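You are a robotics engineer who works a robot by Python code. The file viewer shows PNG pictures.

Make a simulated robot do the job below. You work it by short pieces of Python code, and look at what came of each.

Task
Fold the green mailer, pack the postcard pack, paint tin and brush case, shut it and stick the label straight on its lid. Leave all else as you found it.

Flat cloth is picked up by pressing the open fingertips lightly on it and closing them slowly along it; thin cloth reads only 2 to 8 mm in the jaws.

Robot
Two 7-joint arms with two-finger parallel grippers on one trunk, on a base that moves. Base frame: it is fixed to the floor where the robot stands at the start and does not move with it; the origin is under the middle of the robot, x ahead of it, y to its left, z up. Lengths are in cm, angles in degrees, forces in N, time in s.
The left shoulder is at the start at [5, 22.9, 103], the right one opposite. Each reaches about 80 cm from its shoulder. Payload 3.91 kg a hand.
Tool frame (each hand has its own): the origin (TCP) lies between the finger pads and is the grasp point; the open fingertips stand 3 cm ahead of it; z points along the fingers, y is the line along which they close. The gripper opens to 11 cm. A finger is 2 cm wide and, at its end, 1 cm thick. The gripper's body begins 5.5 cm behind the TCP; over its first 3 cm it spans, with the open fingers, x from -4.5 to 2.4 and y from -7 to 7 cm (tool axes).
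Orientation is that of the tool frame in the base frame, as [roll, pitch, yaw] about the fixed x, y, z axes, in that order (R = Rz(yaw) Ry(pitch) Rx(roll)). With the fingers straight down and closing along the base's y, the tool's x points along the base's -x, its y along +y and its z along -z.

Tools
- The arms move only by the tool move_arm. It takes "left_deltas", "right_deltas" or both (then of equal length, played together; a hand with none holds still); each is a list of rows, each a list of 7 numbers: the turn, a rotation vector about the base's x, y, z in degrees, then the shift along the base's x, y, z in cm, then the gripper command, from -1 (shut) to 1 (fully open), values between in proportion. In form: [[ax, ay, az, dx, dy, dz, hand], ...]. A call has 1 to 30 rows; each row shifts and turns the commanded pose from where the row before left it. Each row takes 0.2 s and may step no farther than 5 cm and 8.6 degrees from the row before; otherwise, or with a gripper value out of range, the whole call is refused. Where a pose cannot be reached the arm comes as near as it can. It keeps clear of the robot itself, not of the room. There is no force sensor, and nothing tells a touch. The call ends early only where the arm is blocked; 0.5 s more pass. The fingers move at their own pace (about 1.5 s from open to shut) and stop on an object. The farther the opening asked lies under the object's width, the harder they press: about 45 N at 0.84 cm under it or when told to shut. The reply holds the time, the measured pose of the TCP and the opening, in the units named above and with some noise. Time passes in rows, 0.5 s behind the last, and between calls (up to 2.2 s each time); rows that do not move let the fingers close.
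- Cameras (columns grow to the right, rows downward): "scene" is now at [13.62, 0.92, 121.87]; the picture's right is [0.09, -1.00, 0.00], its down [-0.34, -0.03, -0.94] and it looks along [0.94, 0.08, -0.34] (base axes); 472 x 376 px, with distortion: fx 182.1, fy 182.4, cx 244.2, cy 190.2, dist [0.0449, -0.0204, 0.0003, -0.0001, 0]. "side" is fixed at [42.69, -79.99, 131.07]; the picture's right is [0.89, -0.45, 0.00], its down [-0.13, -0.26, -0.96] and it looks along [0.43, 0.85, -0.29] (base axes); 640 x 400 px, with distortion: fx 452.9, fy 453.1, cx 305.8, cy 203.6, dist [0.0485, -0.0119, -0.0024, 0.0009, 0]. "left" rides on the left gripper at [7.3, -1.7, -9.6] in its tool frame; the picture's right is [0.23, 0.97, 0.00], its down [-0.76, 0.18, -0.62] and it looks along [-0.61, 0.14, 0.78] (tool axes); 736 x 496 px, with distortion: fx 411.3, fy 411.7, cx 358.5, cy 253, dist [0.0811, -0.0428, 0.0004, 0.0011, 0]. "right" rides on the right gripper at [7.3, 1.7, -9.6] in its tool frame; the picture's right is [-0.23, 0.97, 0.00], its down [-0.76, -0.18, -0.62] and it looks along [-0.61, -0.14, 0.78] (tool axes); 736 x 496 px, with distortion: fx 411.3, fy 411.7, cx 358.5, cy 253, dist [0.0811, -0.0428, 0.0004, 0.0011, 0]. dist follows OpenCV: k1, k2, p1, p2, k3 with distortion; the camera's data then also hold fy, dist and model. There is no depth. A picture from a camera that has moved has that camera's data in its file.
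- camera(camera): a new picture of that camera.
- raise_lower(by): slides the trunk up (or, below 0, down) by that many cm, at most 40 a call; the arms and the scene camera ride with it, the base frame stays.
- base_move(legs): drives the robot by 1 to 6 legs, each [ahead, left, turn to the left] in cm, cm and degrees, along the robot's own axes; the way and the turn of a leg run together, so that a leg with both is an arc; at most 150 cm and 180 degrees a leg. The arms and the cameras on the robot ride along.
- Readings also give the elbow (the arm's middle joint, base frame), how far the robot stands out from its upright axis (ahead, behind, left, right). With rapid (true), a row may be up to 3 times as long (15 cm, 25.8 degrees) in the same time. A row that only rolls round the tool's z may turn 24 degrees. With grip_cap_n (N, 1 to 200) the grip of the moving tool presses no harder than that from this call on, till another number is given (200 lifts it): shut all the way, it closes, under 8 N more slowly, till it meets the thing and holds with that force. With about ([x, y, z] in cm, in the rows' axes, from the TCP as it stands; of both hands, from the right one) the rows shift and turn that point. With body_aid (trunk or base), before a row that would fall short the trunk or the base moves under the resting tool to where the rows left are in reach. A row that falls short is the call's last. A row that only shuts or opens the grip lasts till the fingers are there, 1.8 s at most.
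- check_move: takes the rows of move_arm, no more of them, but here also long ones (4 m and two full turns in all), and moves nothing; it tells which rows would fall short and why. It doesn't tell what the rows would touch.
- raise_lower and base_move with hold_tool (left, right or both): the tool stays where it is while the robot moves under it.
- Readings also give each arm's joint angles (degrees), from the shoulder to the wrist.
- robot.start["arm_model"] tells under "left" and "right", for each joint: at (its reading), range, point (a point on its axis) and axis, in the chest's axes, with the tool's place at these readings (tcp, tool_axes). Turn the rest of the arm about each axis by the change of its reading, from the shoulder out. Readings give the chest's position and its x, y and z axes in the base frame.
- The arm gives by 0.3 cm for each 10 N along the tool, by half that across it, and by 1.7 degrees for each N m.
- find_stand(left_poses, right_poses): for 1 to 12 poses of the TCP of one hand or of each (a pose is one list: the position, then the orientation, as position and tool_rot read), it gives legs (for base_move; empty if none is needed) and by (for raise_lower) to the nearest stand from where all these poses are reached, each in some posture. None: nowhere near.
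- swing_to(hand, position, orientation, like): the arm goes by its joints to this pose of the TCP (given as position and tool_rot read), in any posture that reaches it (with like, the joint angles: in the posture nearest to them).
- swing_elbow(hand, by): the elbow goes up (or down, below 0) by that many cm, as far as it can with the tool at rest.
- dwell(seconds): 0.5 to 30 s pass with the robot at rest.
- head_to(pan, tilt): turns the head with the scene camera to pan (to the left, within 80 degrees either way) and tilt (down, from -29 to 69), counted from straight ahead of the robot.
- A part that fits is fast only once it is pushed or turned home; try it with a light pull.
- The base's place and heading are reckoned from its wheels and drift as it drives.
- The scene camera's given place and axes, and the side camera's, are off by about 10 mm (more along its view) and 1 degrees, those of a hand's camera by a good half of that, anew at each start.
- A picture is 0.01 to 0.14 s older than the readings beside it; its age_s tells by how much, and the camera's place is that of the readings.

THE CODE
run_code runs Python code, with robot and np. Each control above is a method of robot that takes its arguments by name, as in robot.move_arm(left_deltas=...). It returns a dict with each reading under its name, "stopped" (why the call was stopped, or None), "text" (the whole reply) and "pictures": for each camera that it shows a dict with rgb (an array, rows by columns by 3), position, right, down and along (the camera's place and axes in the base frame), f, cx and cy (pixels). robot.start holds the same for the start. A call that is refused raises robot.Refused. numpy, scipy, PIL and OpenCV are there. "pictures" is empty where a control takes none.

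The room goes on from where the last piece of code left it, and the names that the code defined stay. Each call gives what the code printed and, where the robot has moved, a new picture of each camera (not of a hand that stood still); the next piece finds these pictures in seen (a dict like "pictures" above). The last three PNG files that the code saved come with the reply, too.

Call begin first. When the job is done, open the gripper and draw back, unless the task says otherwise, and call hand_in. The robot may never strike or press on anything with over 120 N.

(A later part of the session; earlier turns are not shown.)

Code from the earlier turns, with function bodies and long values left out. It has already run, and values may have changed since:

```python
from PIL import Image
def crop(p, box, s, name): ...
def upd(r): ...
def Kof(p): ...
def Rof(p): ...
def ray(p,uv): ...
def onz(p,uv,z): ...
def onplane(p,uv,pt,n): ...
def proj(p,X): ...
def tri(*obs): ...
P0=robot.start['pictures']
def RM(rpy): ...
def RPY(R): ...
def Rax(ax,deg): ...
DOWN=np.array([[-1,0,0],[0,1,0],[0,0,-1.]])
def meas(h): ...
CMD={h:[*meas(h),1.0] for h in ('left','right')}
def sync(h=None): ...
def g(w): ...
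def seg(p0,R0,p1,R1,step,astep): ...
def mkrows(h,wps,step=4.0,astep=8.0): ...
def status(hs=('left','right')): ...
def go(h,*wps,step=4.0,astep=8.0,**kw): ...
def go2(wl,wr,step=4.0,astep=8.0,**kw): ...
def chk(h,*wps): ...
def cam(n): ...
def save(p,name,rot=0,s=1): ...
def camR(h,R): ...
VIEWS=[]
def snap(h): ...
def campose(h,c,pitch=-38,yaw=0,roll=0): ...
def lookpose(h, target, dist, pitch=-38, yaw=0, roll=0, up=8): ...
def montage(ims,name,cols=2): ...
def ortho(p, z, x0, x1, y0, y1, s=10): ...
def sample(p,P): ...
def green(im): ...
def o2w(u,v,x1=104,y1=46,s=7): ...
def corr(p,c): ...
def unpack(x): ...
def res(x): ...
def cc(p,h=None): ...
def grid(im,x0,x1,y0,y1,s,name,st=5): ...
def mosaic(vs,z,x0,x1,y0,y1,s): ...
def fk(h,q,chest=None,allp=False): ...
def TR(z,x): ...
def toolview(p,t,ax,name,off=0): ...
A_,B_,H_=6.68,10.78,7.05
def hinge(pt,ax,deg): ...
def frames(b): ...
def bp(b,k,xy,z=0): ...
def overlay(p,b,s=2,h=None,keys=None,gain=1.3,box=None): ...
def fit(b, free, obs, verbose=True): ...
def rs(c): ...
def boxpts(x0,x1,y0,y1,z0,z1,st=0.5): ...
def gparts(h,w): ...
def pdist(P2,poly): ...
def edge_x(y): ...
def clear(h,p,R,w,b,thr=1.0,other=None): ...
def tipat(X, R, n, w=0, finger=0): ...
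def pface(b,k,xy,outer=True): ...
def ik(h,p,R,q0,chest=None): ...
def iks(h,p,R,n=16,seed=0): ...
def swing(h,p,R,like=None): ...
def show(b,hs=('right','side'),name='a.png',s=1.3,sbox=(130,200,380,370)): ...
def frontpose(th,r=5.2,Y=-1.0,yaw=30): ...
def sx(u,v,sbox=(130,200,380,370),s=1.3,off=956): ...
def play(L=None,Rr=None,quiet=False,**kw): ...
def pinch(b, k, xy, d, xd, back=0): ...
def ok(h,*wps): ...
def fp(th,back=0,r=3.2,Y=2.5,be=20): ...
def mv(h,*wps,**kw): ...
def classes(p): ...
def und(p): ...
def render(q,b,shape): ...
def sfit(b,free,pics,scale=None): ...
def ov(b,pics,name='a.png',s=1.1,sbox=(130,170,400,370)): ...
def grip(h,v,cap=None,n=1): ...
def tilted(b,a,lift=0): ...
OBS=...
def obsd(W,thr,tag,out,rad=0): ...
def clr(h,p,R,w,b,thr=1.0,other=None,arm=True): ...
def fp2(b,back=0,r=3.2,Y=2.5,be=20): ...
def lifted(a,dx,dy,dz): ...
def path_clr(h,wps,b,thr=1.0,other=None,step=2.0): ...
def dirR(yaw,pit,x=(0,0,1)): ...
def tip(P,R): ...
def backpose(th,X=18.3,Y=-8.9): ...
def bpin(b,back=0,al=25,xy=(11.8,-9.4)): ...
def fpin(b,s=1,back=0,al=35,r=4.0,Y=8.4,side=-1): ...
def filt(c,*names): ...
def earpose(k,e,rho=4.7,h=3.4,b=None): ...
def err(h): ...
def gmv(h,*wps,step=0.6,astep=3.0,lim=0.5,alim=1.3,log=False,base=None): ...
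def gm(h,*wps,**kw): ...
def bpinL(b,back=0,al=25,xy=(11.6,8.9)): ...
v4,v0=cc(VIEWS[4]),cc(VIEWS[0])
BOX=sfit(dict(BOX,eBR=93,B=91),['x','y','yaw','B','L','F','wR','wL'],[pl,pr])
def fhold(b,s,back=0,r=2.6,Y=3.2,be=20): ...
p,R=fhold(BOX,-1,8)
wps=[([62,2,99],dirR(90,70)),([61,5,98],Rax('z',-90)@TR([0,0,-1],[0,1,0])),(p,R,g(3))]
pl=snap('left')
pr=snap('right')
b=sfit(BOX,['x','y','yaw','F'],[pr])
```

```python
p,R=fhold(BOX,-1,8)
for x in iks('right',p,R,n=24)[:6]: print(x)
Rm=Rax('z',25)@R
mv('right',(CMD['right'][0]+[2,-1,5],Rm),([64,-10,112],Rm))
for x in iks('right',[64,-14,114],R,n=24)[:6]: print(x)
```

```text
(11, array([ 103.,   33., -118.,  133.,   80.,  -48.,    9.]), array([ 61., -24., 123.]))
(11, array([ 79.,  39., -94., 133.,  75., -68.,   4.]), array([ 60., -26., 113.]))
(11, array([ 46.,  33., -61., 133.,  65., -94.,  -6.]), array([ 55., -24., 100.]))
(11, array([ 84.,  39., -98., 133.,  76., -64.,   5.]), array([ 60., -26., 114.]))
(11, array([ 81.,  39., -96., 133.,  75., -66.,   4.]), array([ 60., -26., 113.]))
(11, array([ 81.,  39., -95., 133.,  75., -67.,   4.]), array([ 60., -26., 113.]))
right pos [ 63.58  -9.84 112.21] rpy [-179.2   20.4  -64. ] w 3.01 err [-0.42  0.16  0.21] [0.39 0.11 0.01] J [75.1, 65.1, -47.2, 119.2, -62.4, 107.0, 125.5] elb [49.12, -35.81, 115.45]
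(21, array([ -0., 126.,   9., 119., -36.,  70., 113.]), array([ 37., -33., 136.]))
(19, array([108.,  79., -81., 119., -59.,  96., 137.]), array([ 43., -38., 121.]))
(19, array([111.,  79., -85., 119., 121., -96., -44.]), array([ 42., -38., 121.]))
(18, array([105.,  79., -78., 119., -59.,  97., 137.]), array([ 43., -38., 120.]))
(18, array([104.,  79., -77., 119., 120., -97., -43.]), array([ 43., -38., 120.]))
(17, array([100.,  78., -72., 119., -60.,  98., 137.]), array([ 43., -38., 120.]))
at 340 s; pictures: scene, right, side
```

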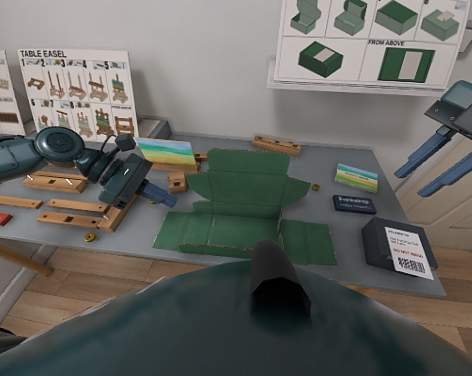

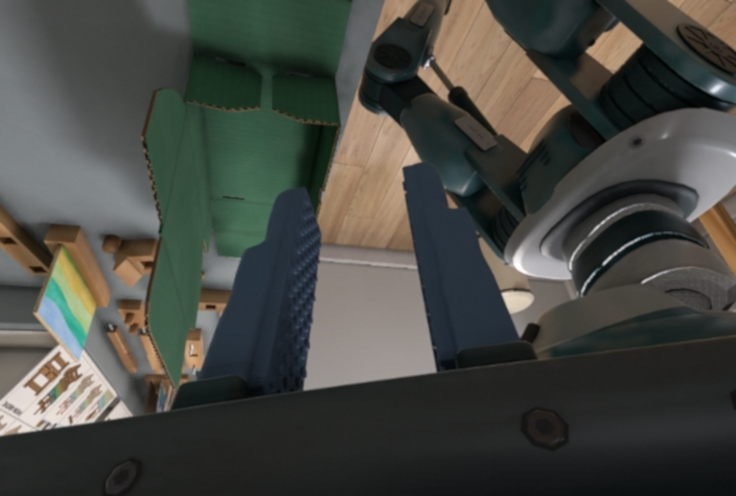

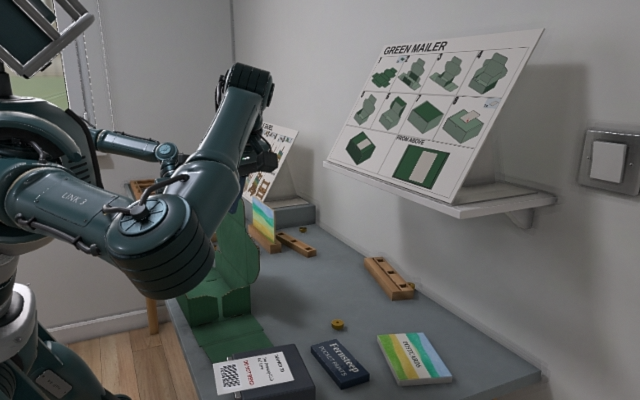

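```python
p,R=fhold(BOX,-1,8)
if swing('right',[62,-14,113],R,[108,79,-82,119,121,-96,-44]):
    mv('right',([60,0,103],R),(p,R))
```

```text
right pos [ 62.05 -13.84 112.99] rpy [-179.3   20.2  -89.2] w 3.01 err [ 0.05  0.16 -0.01] [ 0.2   0.03 -0.16] J [94.2, 82.4, -67.8, 124.5, 120.0, -95.9, -42.1] elb [41.12, -38.94, 119.6]
right pos [59.86 10.1  93.32] rpy [-179.3   20.1  -89.2] w 3.01 err [0.14 0.03 0.11] [ 0.1   0.02 -0.16] J [75.3, 39.1, -89.7, 132.6, 73.9, -71.0, 3.0] elb [59.52, -26.13, 110.97]
at 348 s; pictures: scene, right, side
```

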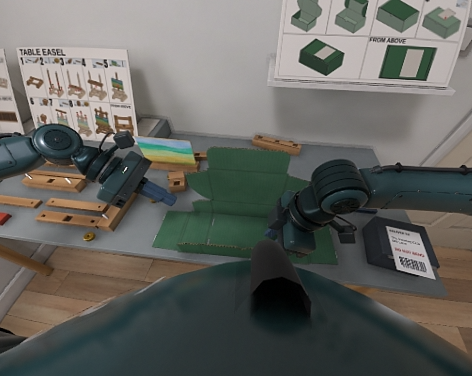

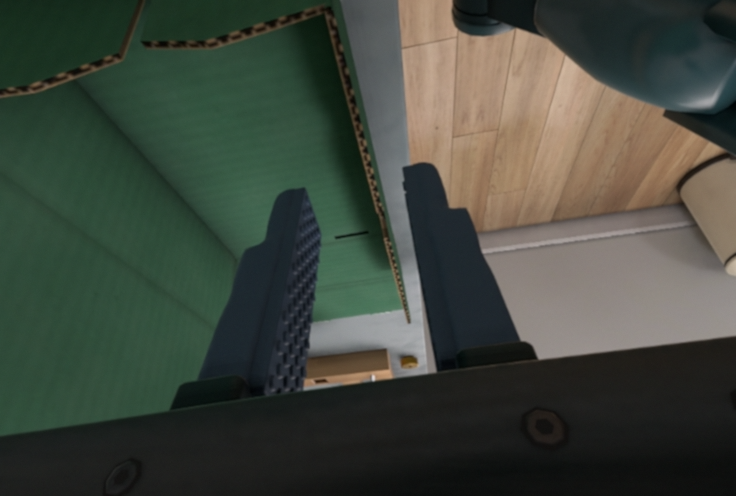

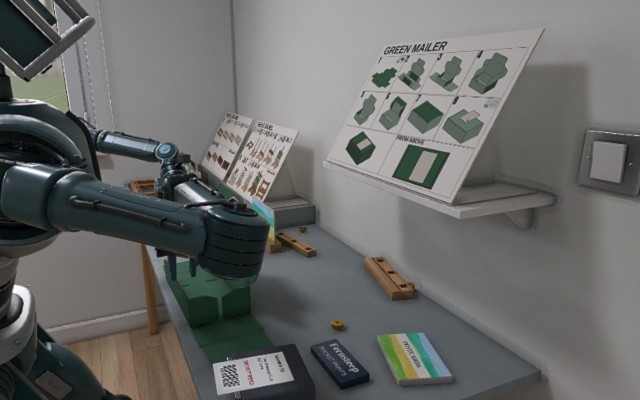

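```python
BOX.update(x=66.4,y=17.1,yaw=0.2,F=89.5)
mv('right',fhold(BOX,-1,2),step=2,quiet=True); gm('right',fhold(BOX,-1)); grip('right',-1,45,2)
BOX.update(x=68,y=14.7,yaw=0,F=88.5); gm('right',fhold(BOX,-1),step=1.0); status(['right'])
pl=snap('left'); b=sfit(BOX,['x','y','yaw','B'],[pl]); BOX.update(x=b['x'],y=b['y'],yaw=b['yaw'])
for k in ('eFL','eBL'):
    for e in (-15,0,45,90,115,137):
        p,R,b=earpose(k,e,rho=4.3,b=dict(BOX,eFL=94) if k=='eBL' else BOX); print(k,e,filt(clr('left',p,R,0,b,1.3,other=(*meas('right'),0)),k))
p,R,_=earpose('eFL',-18,rho=4.3)
wps=[([62,36,95],R),(p+[-0.5,2,7],R),(p,R)]
w=path_clr('left',wps,BOX,1.2); assert all(v[0]>0.6 for k,v in w.items() if k!='ik')
mv('left',*wps,step=2.5)
gm('left',*[earpose('eFL',e,rho=4.3)[:2] for e in (0,10,20,32,45,58,70,80,90,100,110,120,127,132,136)])
pl=snap('left');pr=snap('right'); ov(dict(BOX,eFL=136),[pl,pr],'b.png')
mv('left',*[earpose('eFL',e,rho=4.3)[:2] for e in (120,105,90,75)],step=1.2,quiet=True)
mv('left',(CMD['left'][0]+[0,2.5,1],None),tip([66.5,29.5,90],dirR(-90,50)),quiet=True)
pl=snap('left');pr=snap('right'); ov(dict(BOX,eFL=93),[pl,pr])
```

```text
guarded ok, max dev [0.17 0.3 ]
right width 0.24
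guarded ok, max dev [0.18 0.3 ]
right pos [61.33 10.41 85.75] rpy [-178.7   20.1  -89.5] w 0.24 err [ 0.15 -0.06  0.06] [0.1  0.28 0.06] J [67.2, 37.9, -95.6, 124.8, 63.0, -64.5, -0.9] elb [58.6, -25.91, 107.15]
{'x': 68.31, 'y': 14.94, 'yaw': 1.19, 'B': 93.96} cost 1.8
eFL -15 {'hands': 15.9}
eFL 0 {'hands': 16.5}
eFL 45 {'hands': 15.7}
eFL 90 {'hands': 13.3}
eFL 115 {'hands': 11.6}
eFL 137 {'hands': 10.0}
eBL -15 {'hands': 21.2}
eBL 0 {'hands': 20.9}
eBL 45 {'hands': 18.6}
eBL 90 {'cam:wL': 1.03, 'hands': 15.2}
eBL 115 {'f+:eFL': 0.68, 'hands': 12.8}
eBL 137 {'f+:eFL': 0.56, 'body:wL': 0.36, 'hands': 11.9}
left {}
left pos [58.43 31.17 85.99] rpy [179.9 -44.7 -80.5] w 0.0 err [-0.02  0.21 -0.07] [0.28 0.12 0.24] J [53.5, 77.8, -93.7, 131.4, 87.6, -27.4, 137.2] elb [41.48, 67.02, 112.27]
guarded ok, max dev [0.36 0.55]
at 375 s; pictures: scene, right, left, side, b.png, a.png
```

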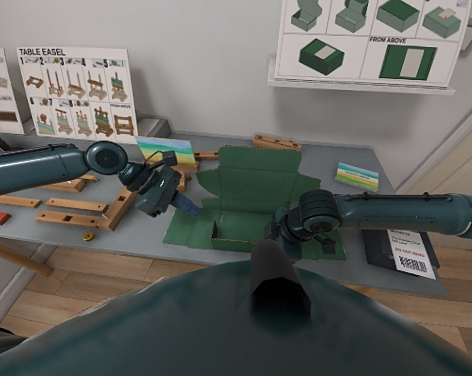

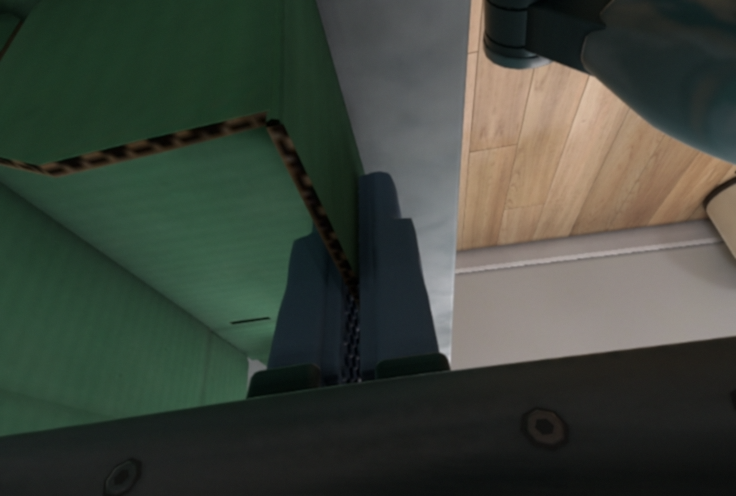

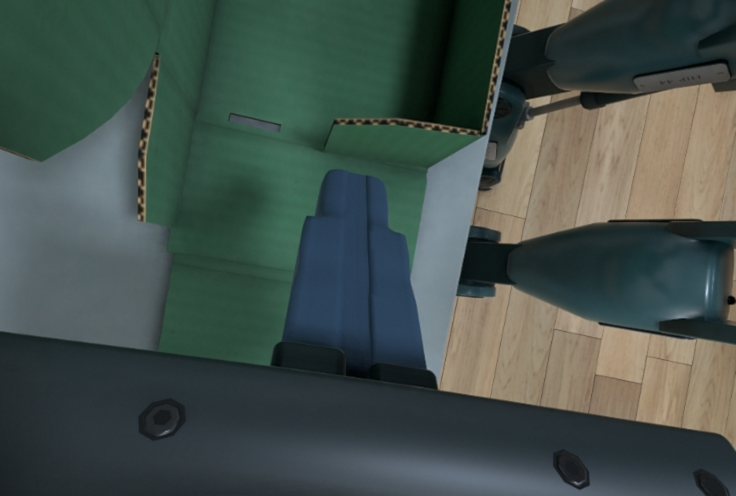

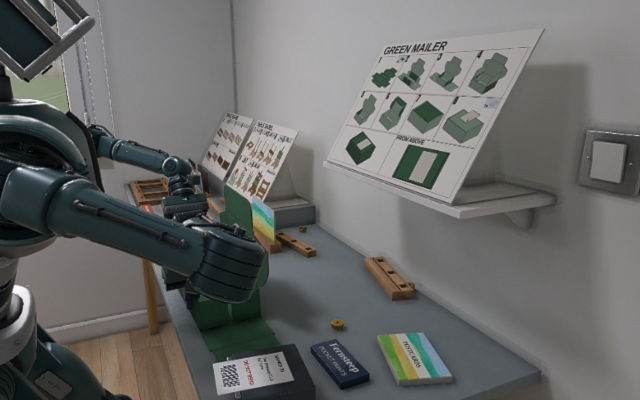

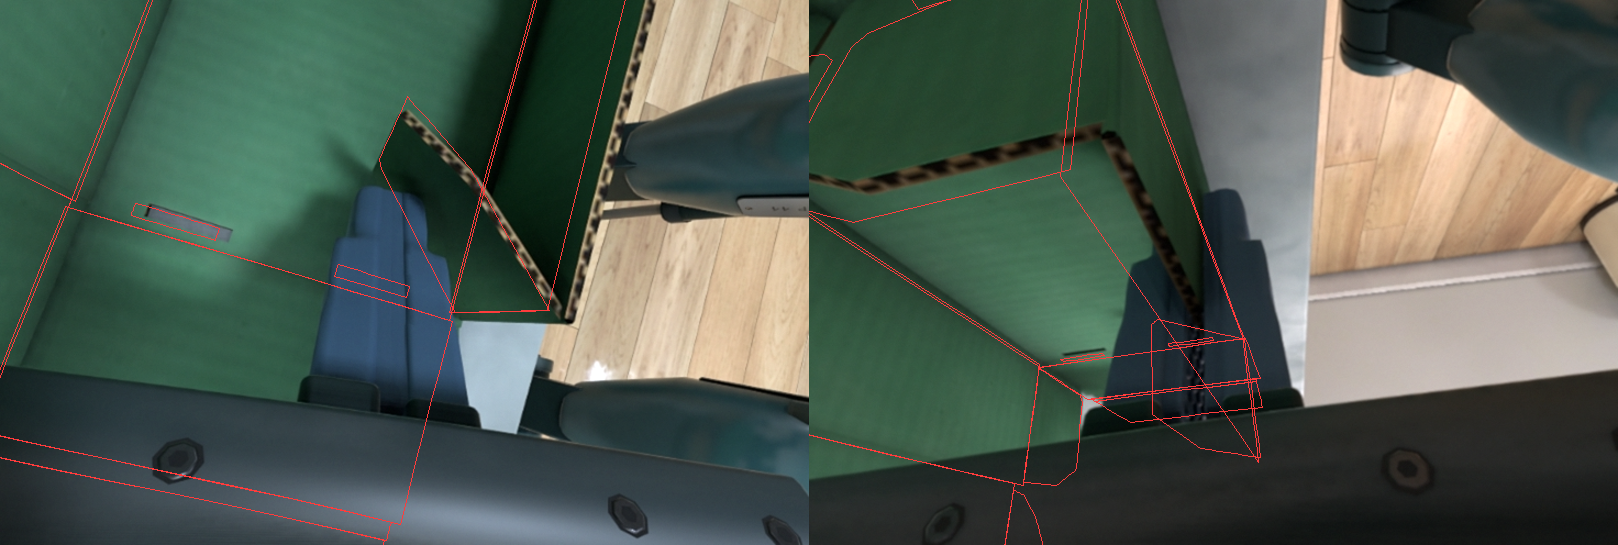

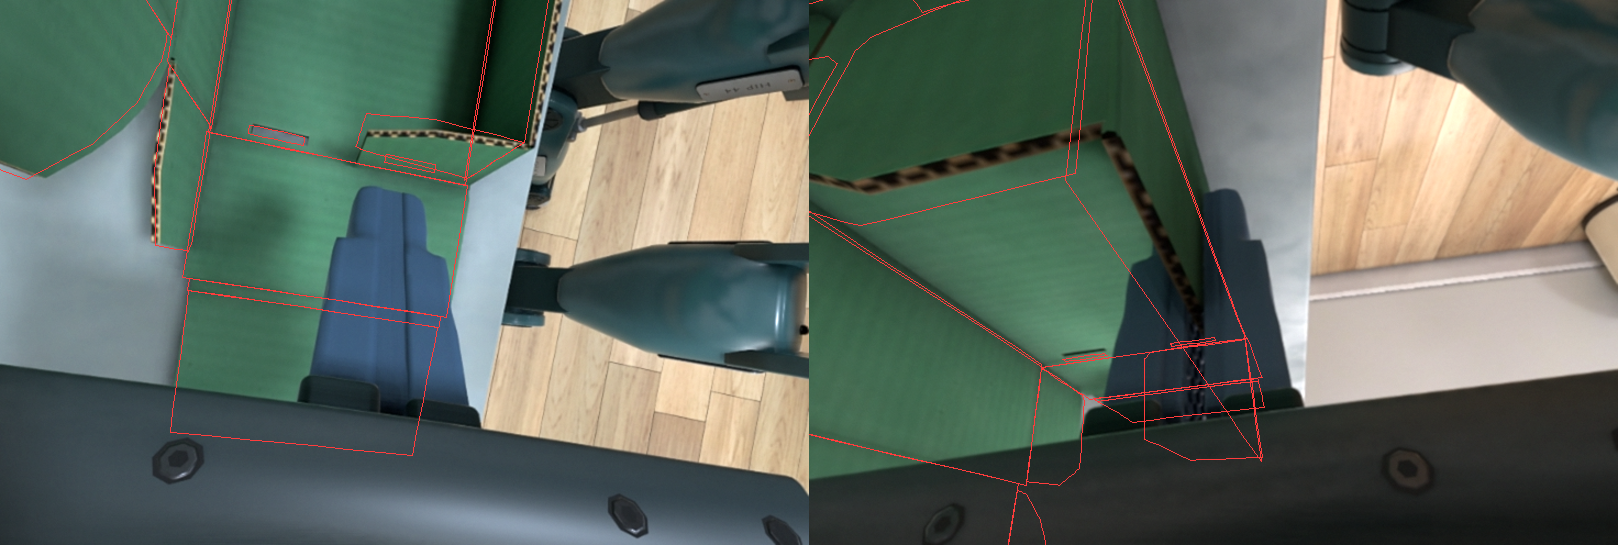

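```python
mv('left',(earpose('eFL',75,rho=4.3)[0]+[0,2,1],earpose('eFL',75)[1]),*[earpose('eFL',e,rho=4.3)[:2] for e in (75,90,105,120)],step=1.2,quiet=True)
gm('left',*[earpose('eFL',e,rho=4.3)[:2] for e in (128,134,139,143)])
mv('left',*[earpose('eFL',e,rho=4.3)[:2] for e in (125,105,90,75)],step=1.2,quiet=True)
mv('left',(CMD['left'][0]+[0,2.5,1],None),tip([66.5,29.5,90],dirR(-90,50)),quiet=True)
BOX.update(x=68.1,y=15.0,yaw=0.5,eFL=93,B=92)
pl=snap('left'); ov(BOX,[pl],'b.png')
p,R,_=earpose('eBL',-15,rho=4.4)
wps=[([70,37,93],dirR(-90,36),-1),(p+[0.3,5,5],R),(p+[0.3,3.5,1.8],R),(p,R)]
w=path_clr('left',wps,BOX,1.2); assert all(v[0]>0.6 for k,v in w.items() if k!='ik')
mv('left',*wps,step=2.5,quiet=True)
gm('left',*[earpose('eBL',e,rho=4.4,h=2.8)[:2] for e in (0,10,20,30)])
pl=snap('left');pr=snap('right'); ov(dict(BOX,eBL=30),[pl,pr])
```

```text
guarded ok, max dev [0.33 0.47]
left {'f+:eBL': (1.08, 3)}
guarded ok, max dev [0.42 0.44]
at 391 s; pictures: scene, left, side, b.png, a.png
```

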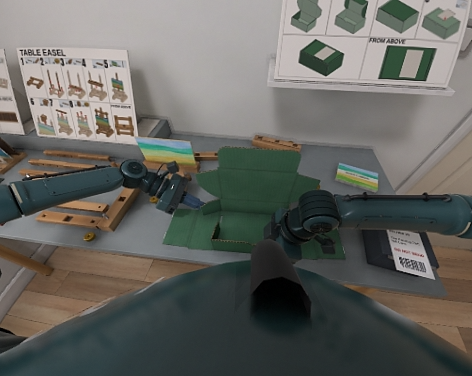

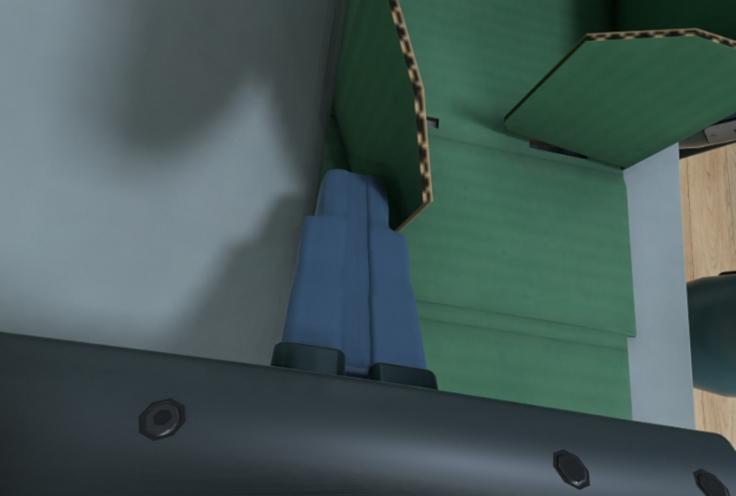

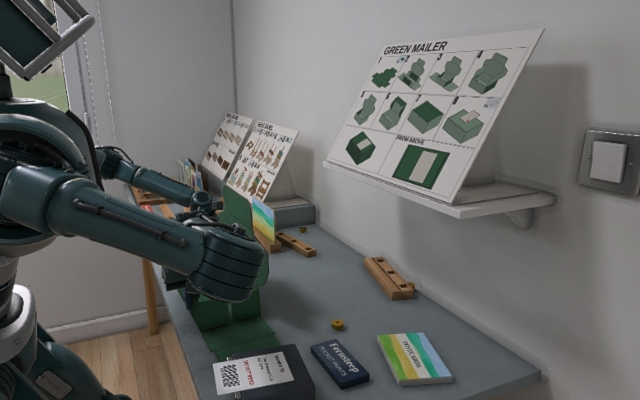

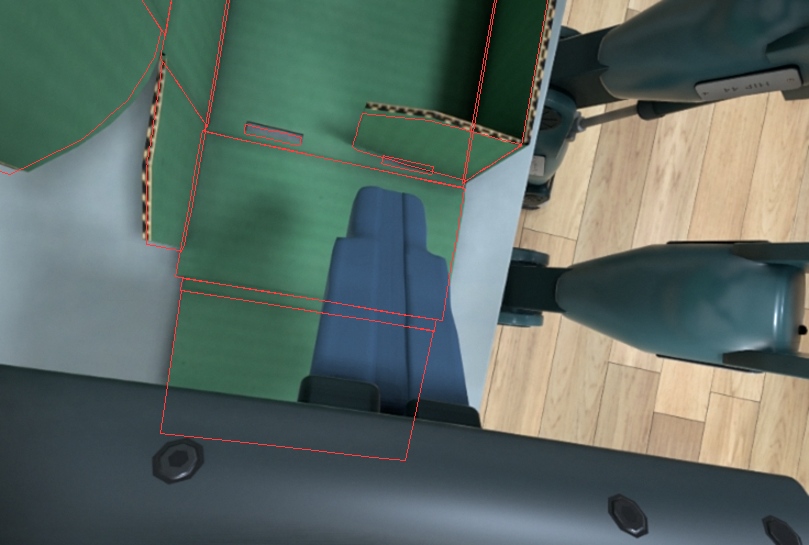

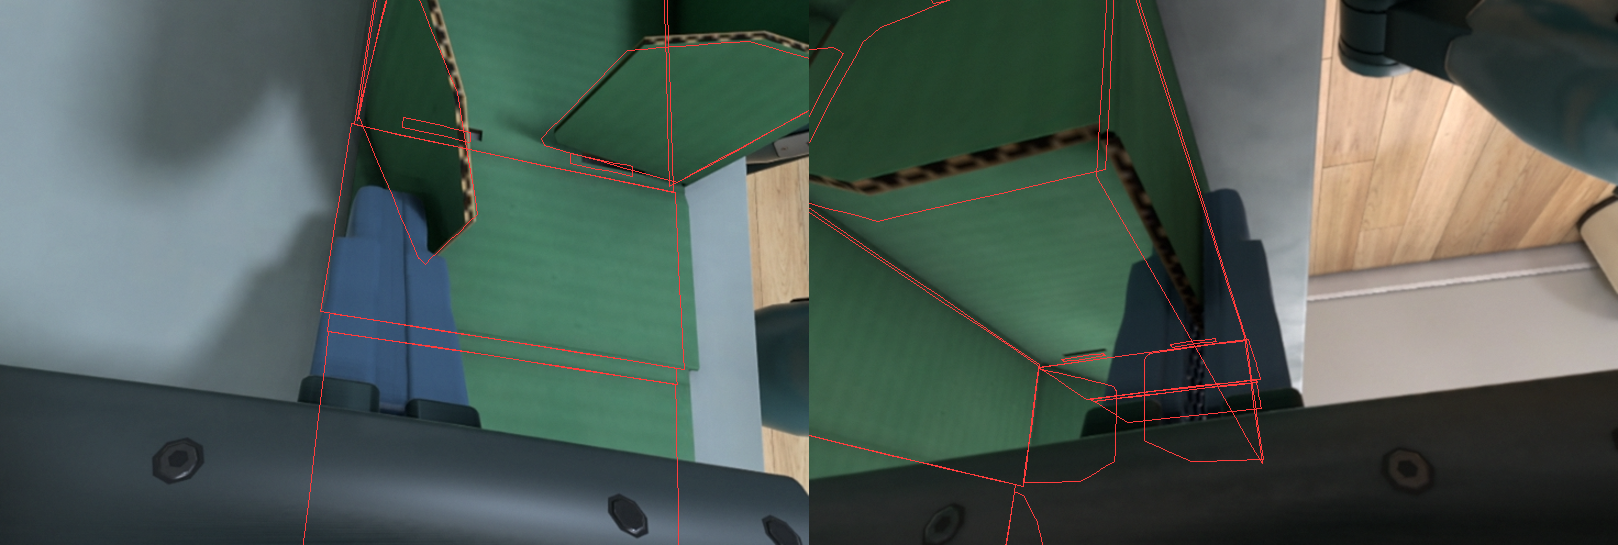

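```python
sv=[P0['side']]+[v for v in VIEWS if v['h']=='side'][-6:]+[snap('side')]
montage([np.array(Image.fromarray(v['rgb']).crop((330,240,440,315)).resize((440,300),Image.BICUBIC)) for v in sv],'a.png',4)
pc=cam('scene'); crop(pc,(230,115,330,175),8,'b.png')
```

```text
at 391 s; pictures: a.png, b.png
```

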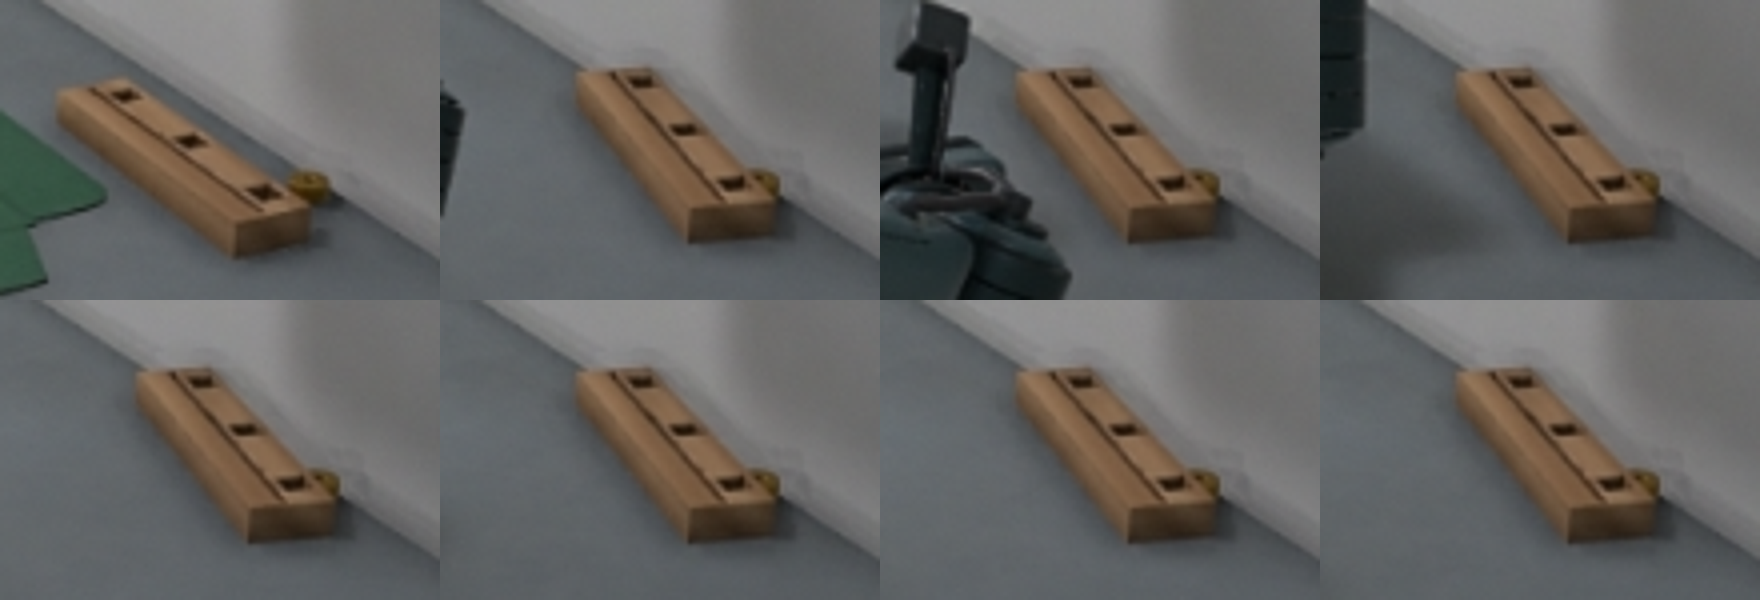

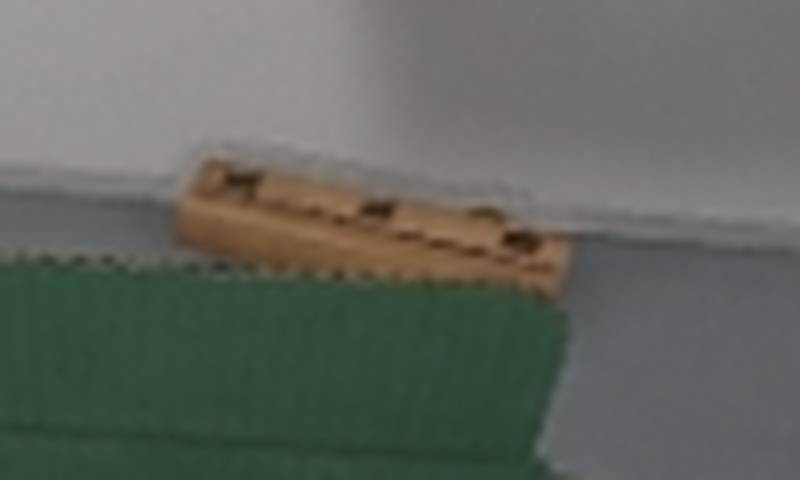

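```python
BOX.update(x=67.95,y=14.9)
gm('left',*[earpose('eBL',e,rho=4.3,h=3.0)[:2] for e in (42,55,68,80,90,100,110,120,127,132,137)])
pl=snap('left'); ov(dict(BOX,eBL=137),[pl],'b.png')
mv('left',*[earpose('eBL',e,rho=4.3)[:2] for e in (120,105,90,75)],step=1.2,quiet=True)
mv('left',(CMD['left'][0]+[0,2.5,1],None),tip([66.8,29.5,90],dirR(-90,50)),quiet=True)
pl=snap('left'); ov(dict(BOX,eBL=93),[pl],s=1.6)
```

```text
guarded ok, max dev [0.42 0.6 ]
at 405 s; pictures: scene, left, side, b.png, a.png
```

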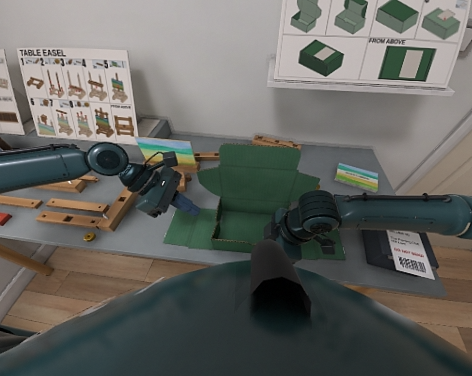

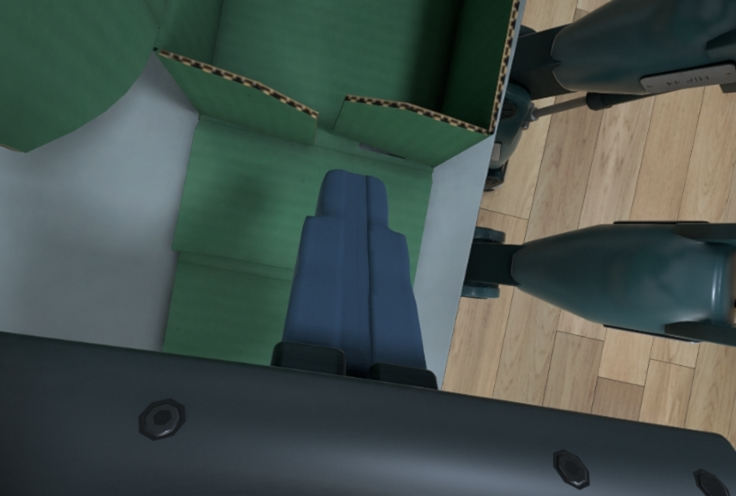

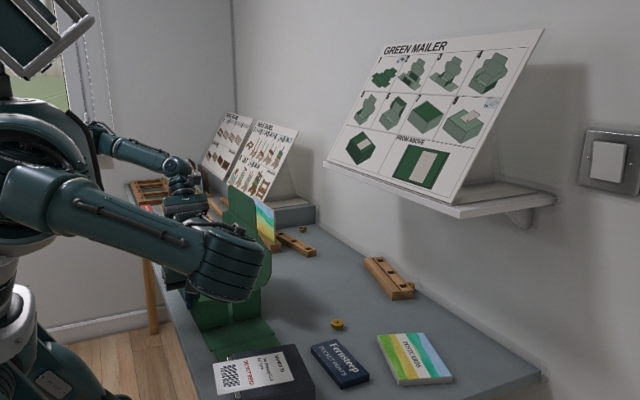

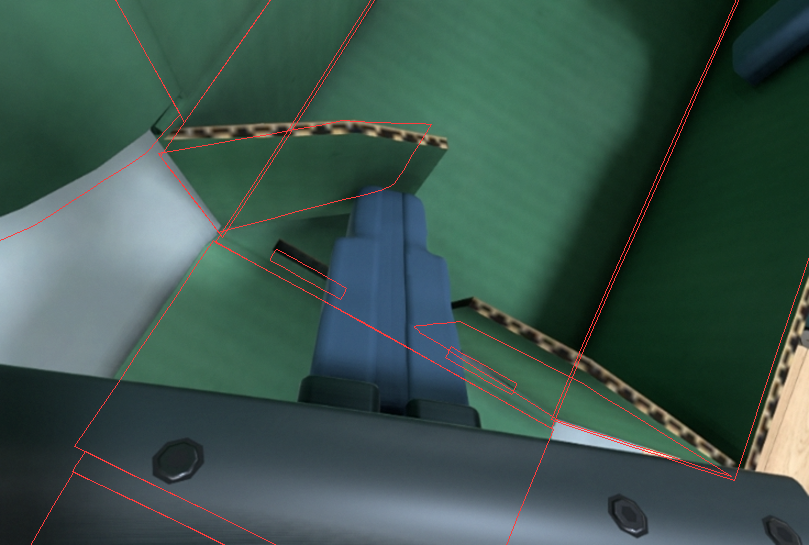

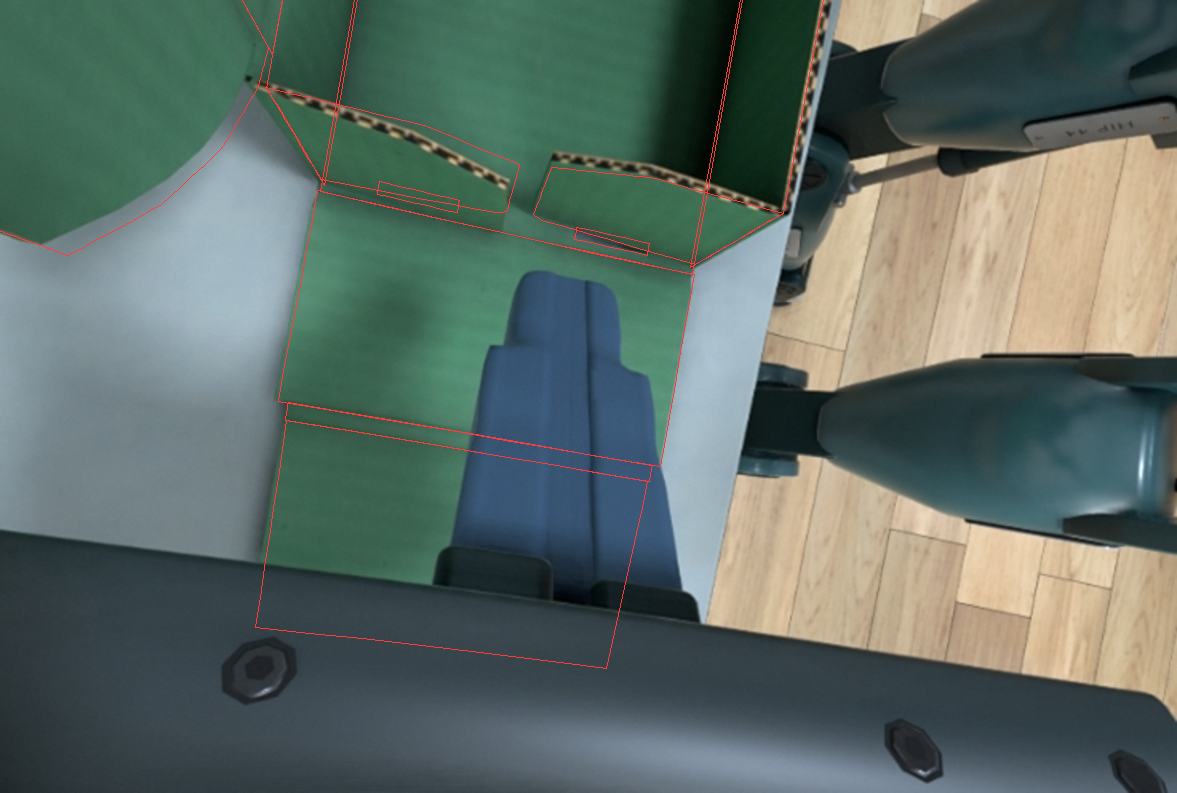

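```python
mv('left',(earpose('eBL',70,rho=4.3)[0]+[0,2,1],earpose('eBL',70)[1]),*[earpose('eBL',e,rho=4.3,h=3)[:2] for e in (70,90,105,120)],step=1.2,quiet=True)
gm('left',*[earpose('eBL',e,rho=4.3,h=3)[:2] for e in (128,134,139,142.5)])
mv('left',*[earpose('eBL',e,rho=4.3)[:2] for e in (125,105,90,75)],step=1.2,quiet=True)
mv('left',(CMD['left'][0]+[0,2.5,1],None),tip([66.8,29.5,90],dirR(-90,50)),quiet=True)
BOX.update(eBL=93,eFL=96,x=68.05)
pl=snap('left'); ov(BOX,[pl],s=1.6)
```

```text
guarded ok, max dev [0.41 0.38]
at 414 s; pictures: scene, side, a.png
```

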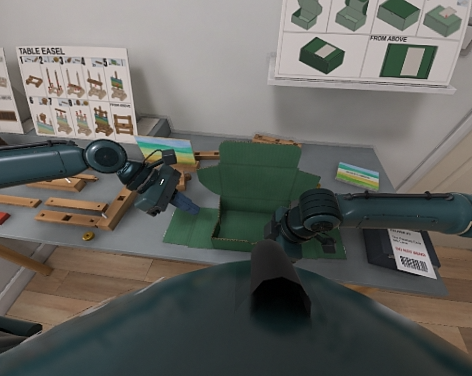

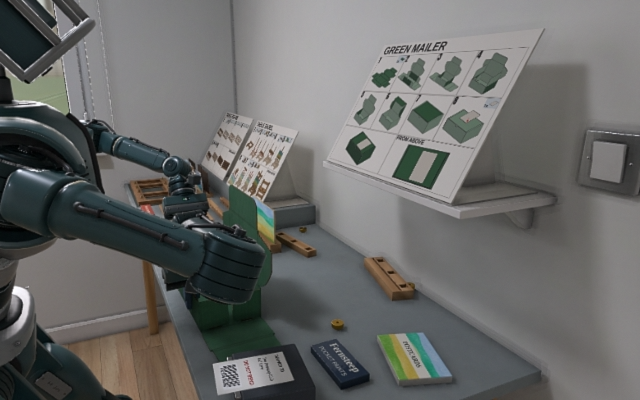

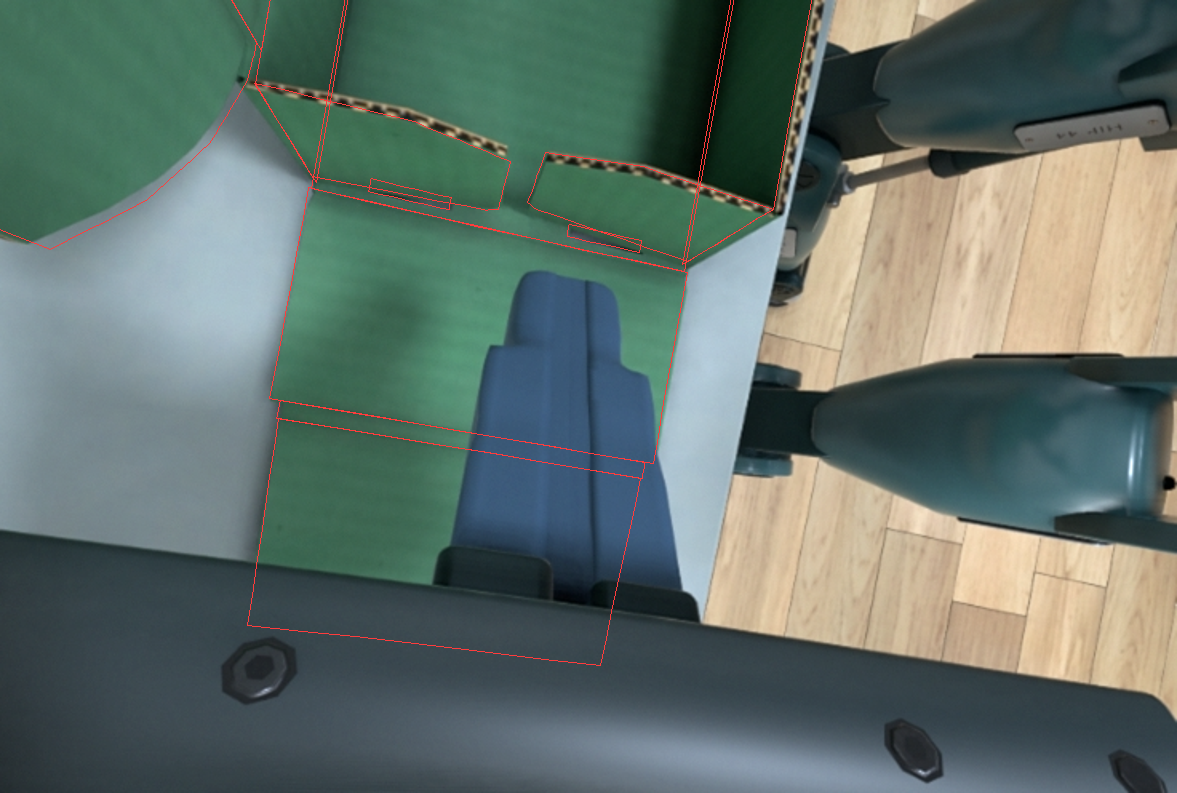

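```python
BOXR=dict(BOX,x=68,y=14.7,yaw=0,F=88.5,z=80.35)   # frame in which the right hold was commanded
print(fhold(BOXR,-1)[0],CMD['right'][0])
def rolled(b,s,a):
    c=dict(b,roll=s*a); c['y']=b['y']-s*B_+s*B_*np.cos(np.radians(a)); c['z']=b['z']+B_*np.sin(np.radians(a))
    k='SR' if s>0 else 'SL'; c[k]=max(b[k],a); return c
def sideR(s,tau,yaw=0): return Rax('z',yaw)@Rax('x',-s*tau)@DOWN
print(sideR(1,65)[:,2])
def sidepush(b,s,S_,phi,tau,d=3.5,X=-0.5):
    k='L' if s>0 else 'R'; c=dict(b); c['S'+k]=S_; c['t'+k]=c['i'+k]=phi/2
    P,n=pface(c,'i'+k,(X,s*(18.63+d))); R=sideR(s,tau,b['yaw']); return tipat(P-0.09*-n*0,R,n),R,c
BOX['F']=88.5
mv('left',tip([67,40,95],dirR(-90,50)),quiet=True)
Ru=sideR(1,66)
wps=[([66,44,98],sideR(1,35)),tip([67.3,44,88],Ru),tip([67.3,42.5,84.0],Ru)]
path_clr('left',wps,rolled(BOX,1,13),1.5)
mv('left',*wps[:2])
gm('right',*[fhold(rolled(BOXR,1,a),-1) for a in (3,6,9,13)],step=1.0,astep=3.5)
pl=snap('left'); ps=snap('side'); b=sfit(rolled(BOX,1,13),['SL','iL','z'],[pl]); ov(b,[pl,ps])
```

```text
[61.18 10.47 85.69] [61.18 10.47 85.69]
[ 0.   -0.91 -0.42]
left {'body:easel': (0.0, 1), 'arm:easel': (1.98, 2)}
left pos [67.22 46.92 89.32] rpy [-113.5   -0.3 -179.6] w 0.0 err [-0.08  0.18  0.1 ] [-0.5  0.3  0.4] J [62.7, 78.3, -95.8, 88.1, 160.1, -68.1, -27.1] elb [42.02, 67.35, 113.32]
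guarded ok, max dev [0.24 0.71]
{'SL': -1.26, 'iL': 2.99, 'z': 82.6} cost 1.3
at 423 s; pictures: scene, right, left, side, a.png
```

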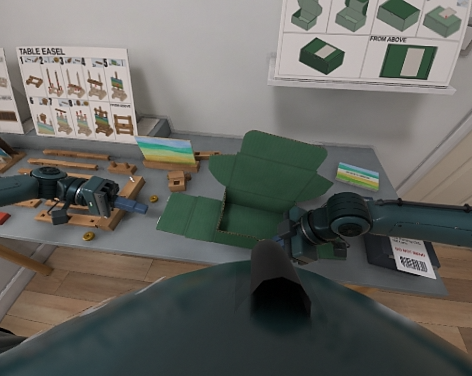

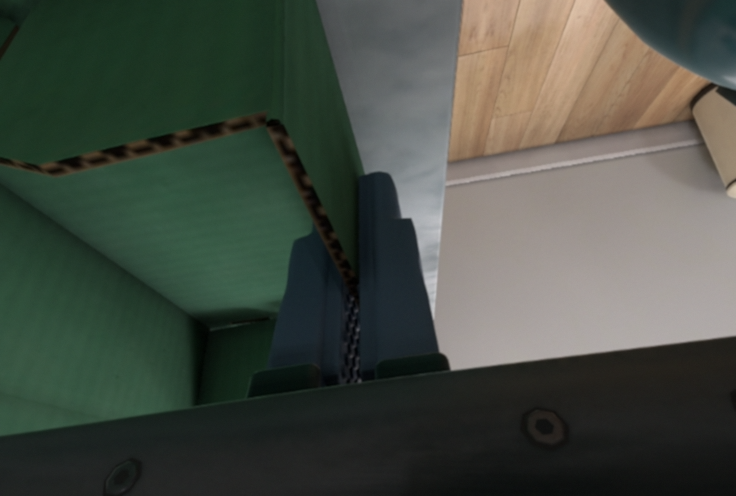

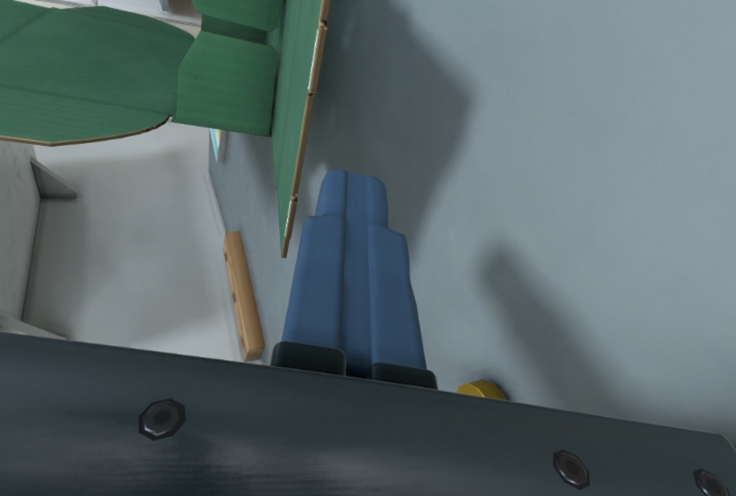

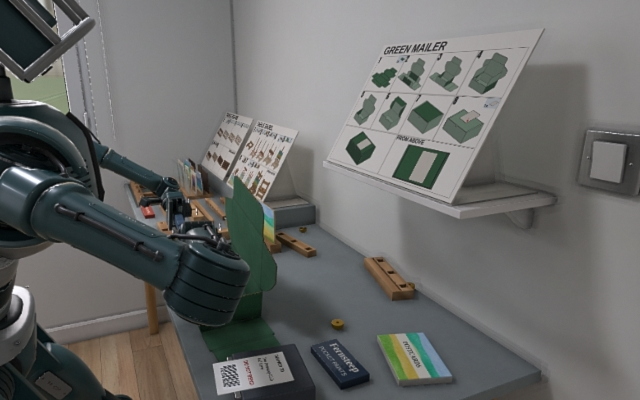

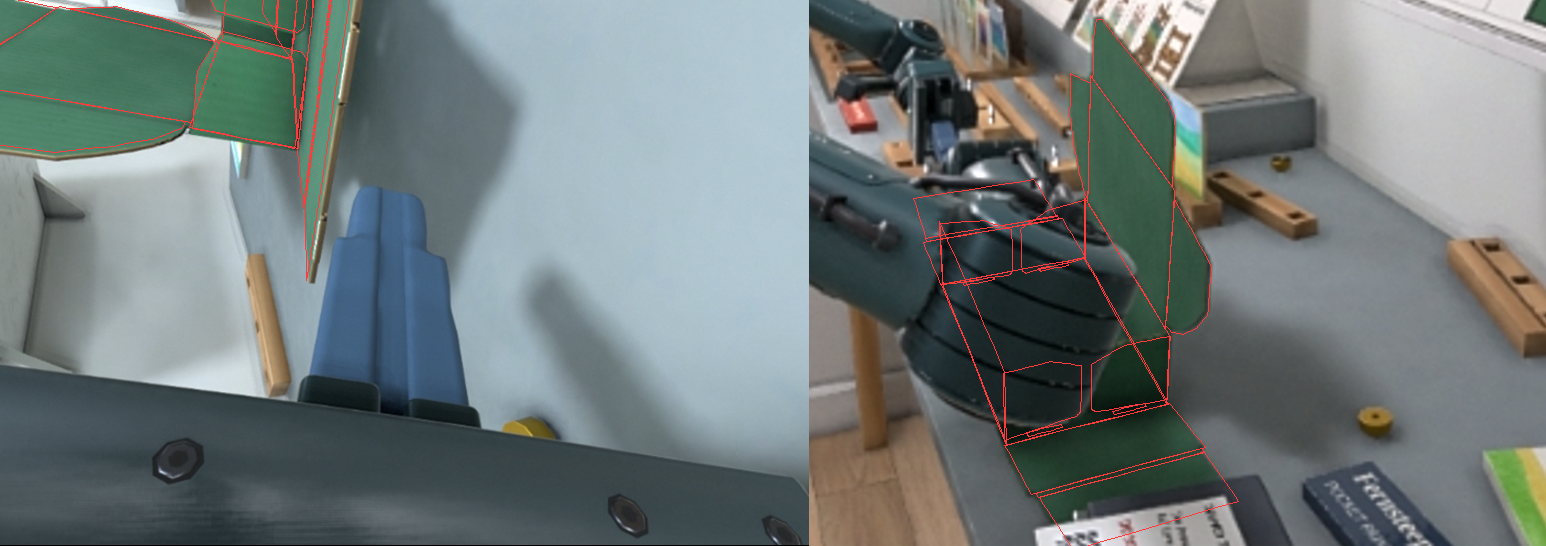

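```python
v6=cc(VIEWS[6])
print('pin',tri((v4,(194,245)),(v6,(503,277))),'corner',tri((v4,(226,274)),(v6,(499,311))),'hole',tri((v4,(207,160)),(v6,(542,205))),'pin2',tri((v4,(199,62)),(v6,(606,127))))
print('knob',tri((v4,(311,142)),(v6,(631,237))))
print(bp(b,'iL',[(0,25.85),(0,22),(0,18.6)]))
```

```text
pin (array([66.58, 57.8 , 85.44]), [0.05, 0.05]) corner (array([64.07, 55.86, 83.37]), [0.04, 0.04]) hole (array([73.92, 57.45, 83.41]), [0.04, 0.04]) pin2 (array([81.11, 57.15, 85.75]), [0.0, 0.0])
knob (array([75.94, 48.67, 81.87]), [0.0, 0.0])
[[67.83 39.79 88.45]
 [67.86 36.07 87.47]
 [67.89 32.78 86.61]]
at 423 s; pictures: none, as the robot has not moved
```

```python
OBS['easel']=(63.5,85,55.3,59.8,83.5); OBS['pin']=(66,67.3,57,58.3,85.9); OBS['pin2']=(80.5,81.8,56.5,57.8,85.9); OBS['knob2']=(74.3,77.6,47,50.3,81.9)
wps=[tip([67.3,41.8,86.2],Ru),tip([67.3,39.5,85.0],Ru),tip([67.3,36.8,84.6],Ru)]
w=path_clr('left',wps,b,1.5); assert all(v[0]>0.4 for k,v in w.items() if k.split(':')[-1] not in('iL','ik'))
mv('left',*wps,step=1.2,quiet=True)
gm('right',*[fhold(rolled(BOXR,1,a),-1) for a in (9,6,3,0)],step=1.0,astep=3.5)
pl=snap('left'); b=sfit(dict(BOX,SL=25,tL=10,iL=10),['SL','iL','tL'],[pl]); ov(b,[pl,snap('side')])
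for S_,ph,tau in ((25,22,72),(40,24,72),(60,26,70),(75,28,68),(90,30,62),(90,60,45),(90,90,22),(90,115,8)):
    p,R,c=sidepush(BOX,1,S_,ph,tau); print(S_,ph,p,filt(clr('left',p,R,0,c,1.5,other=(*meas('right'),0)),'iL'))
```

```text
left {'body:pin': (0.87, 0), 'f-:iL': (0.79, 2)}
guarded ok, max dev [0.36 0.6 ]
{'SL': 20.43, 'iL': 13.94, 'tL': 0.3} cost 4.5
25 22 [67.35 38.35 86.12] {'hands': 23.1, 'arm:pin': 1.62}
40 24 [67.36 36.38 88.45] {'hands': 21.2}
60 26 [67.39 32.98 90.71] {'hands': 17.5}
75 28 [67.42 29.93 91.88] {'hands': 14.3}
90 30 [67.45 26.44 92.73] {'hands': 10.9}
90 60 [67.47 23.94 92.62] {'hands': 8.9}
90 90 [67.49 21.98 91.2 ] {'hands': 7.7}
90 115 [67.49 21.36 89.56] {'hands': 4.7}
at 428 s; pictures: scene, right, left, side, a.png
```

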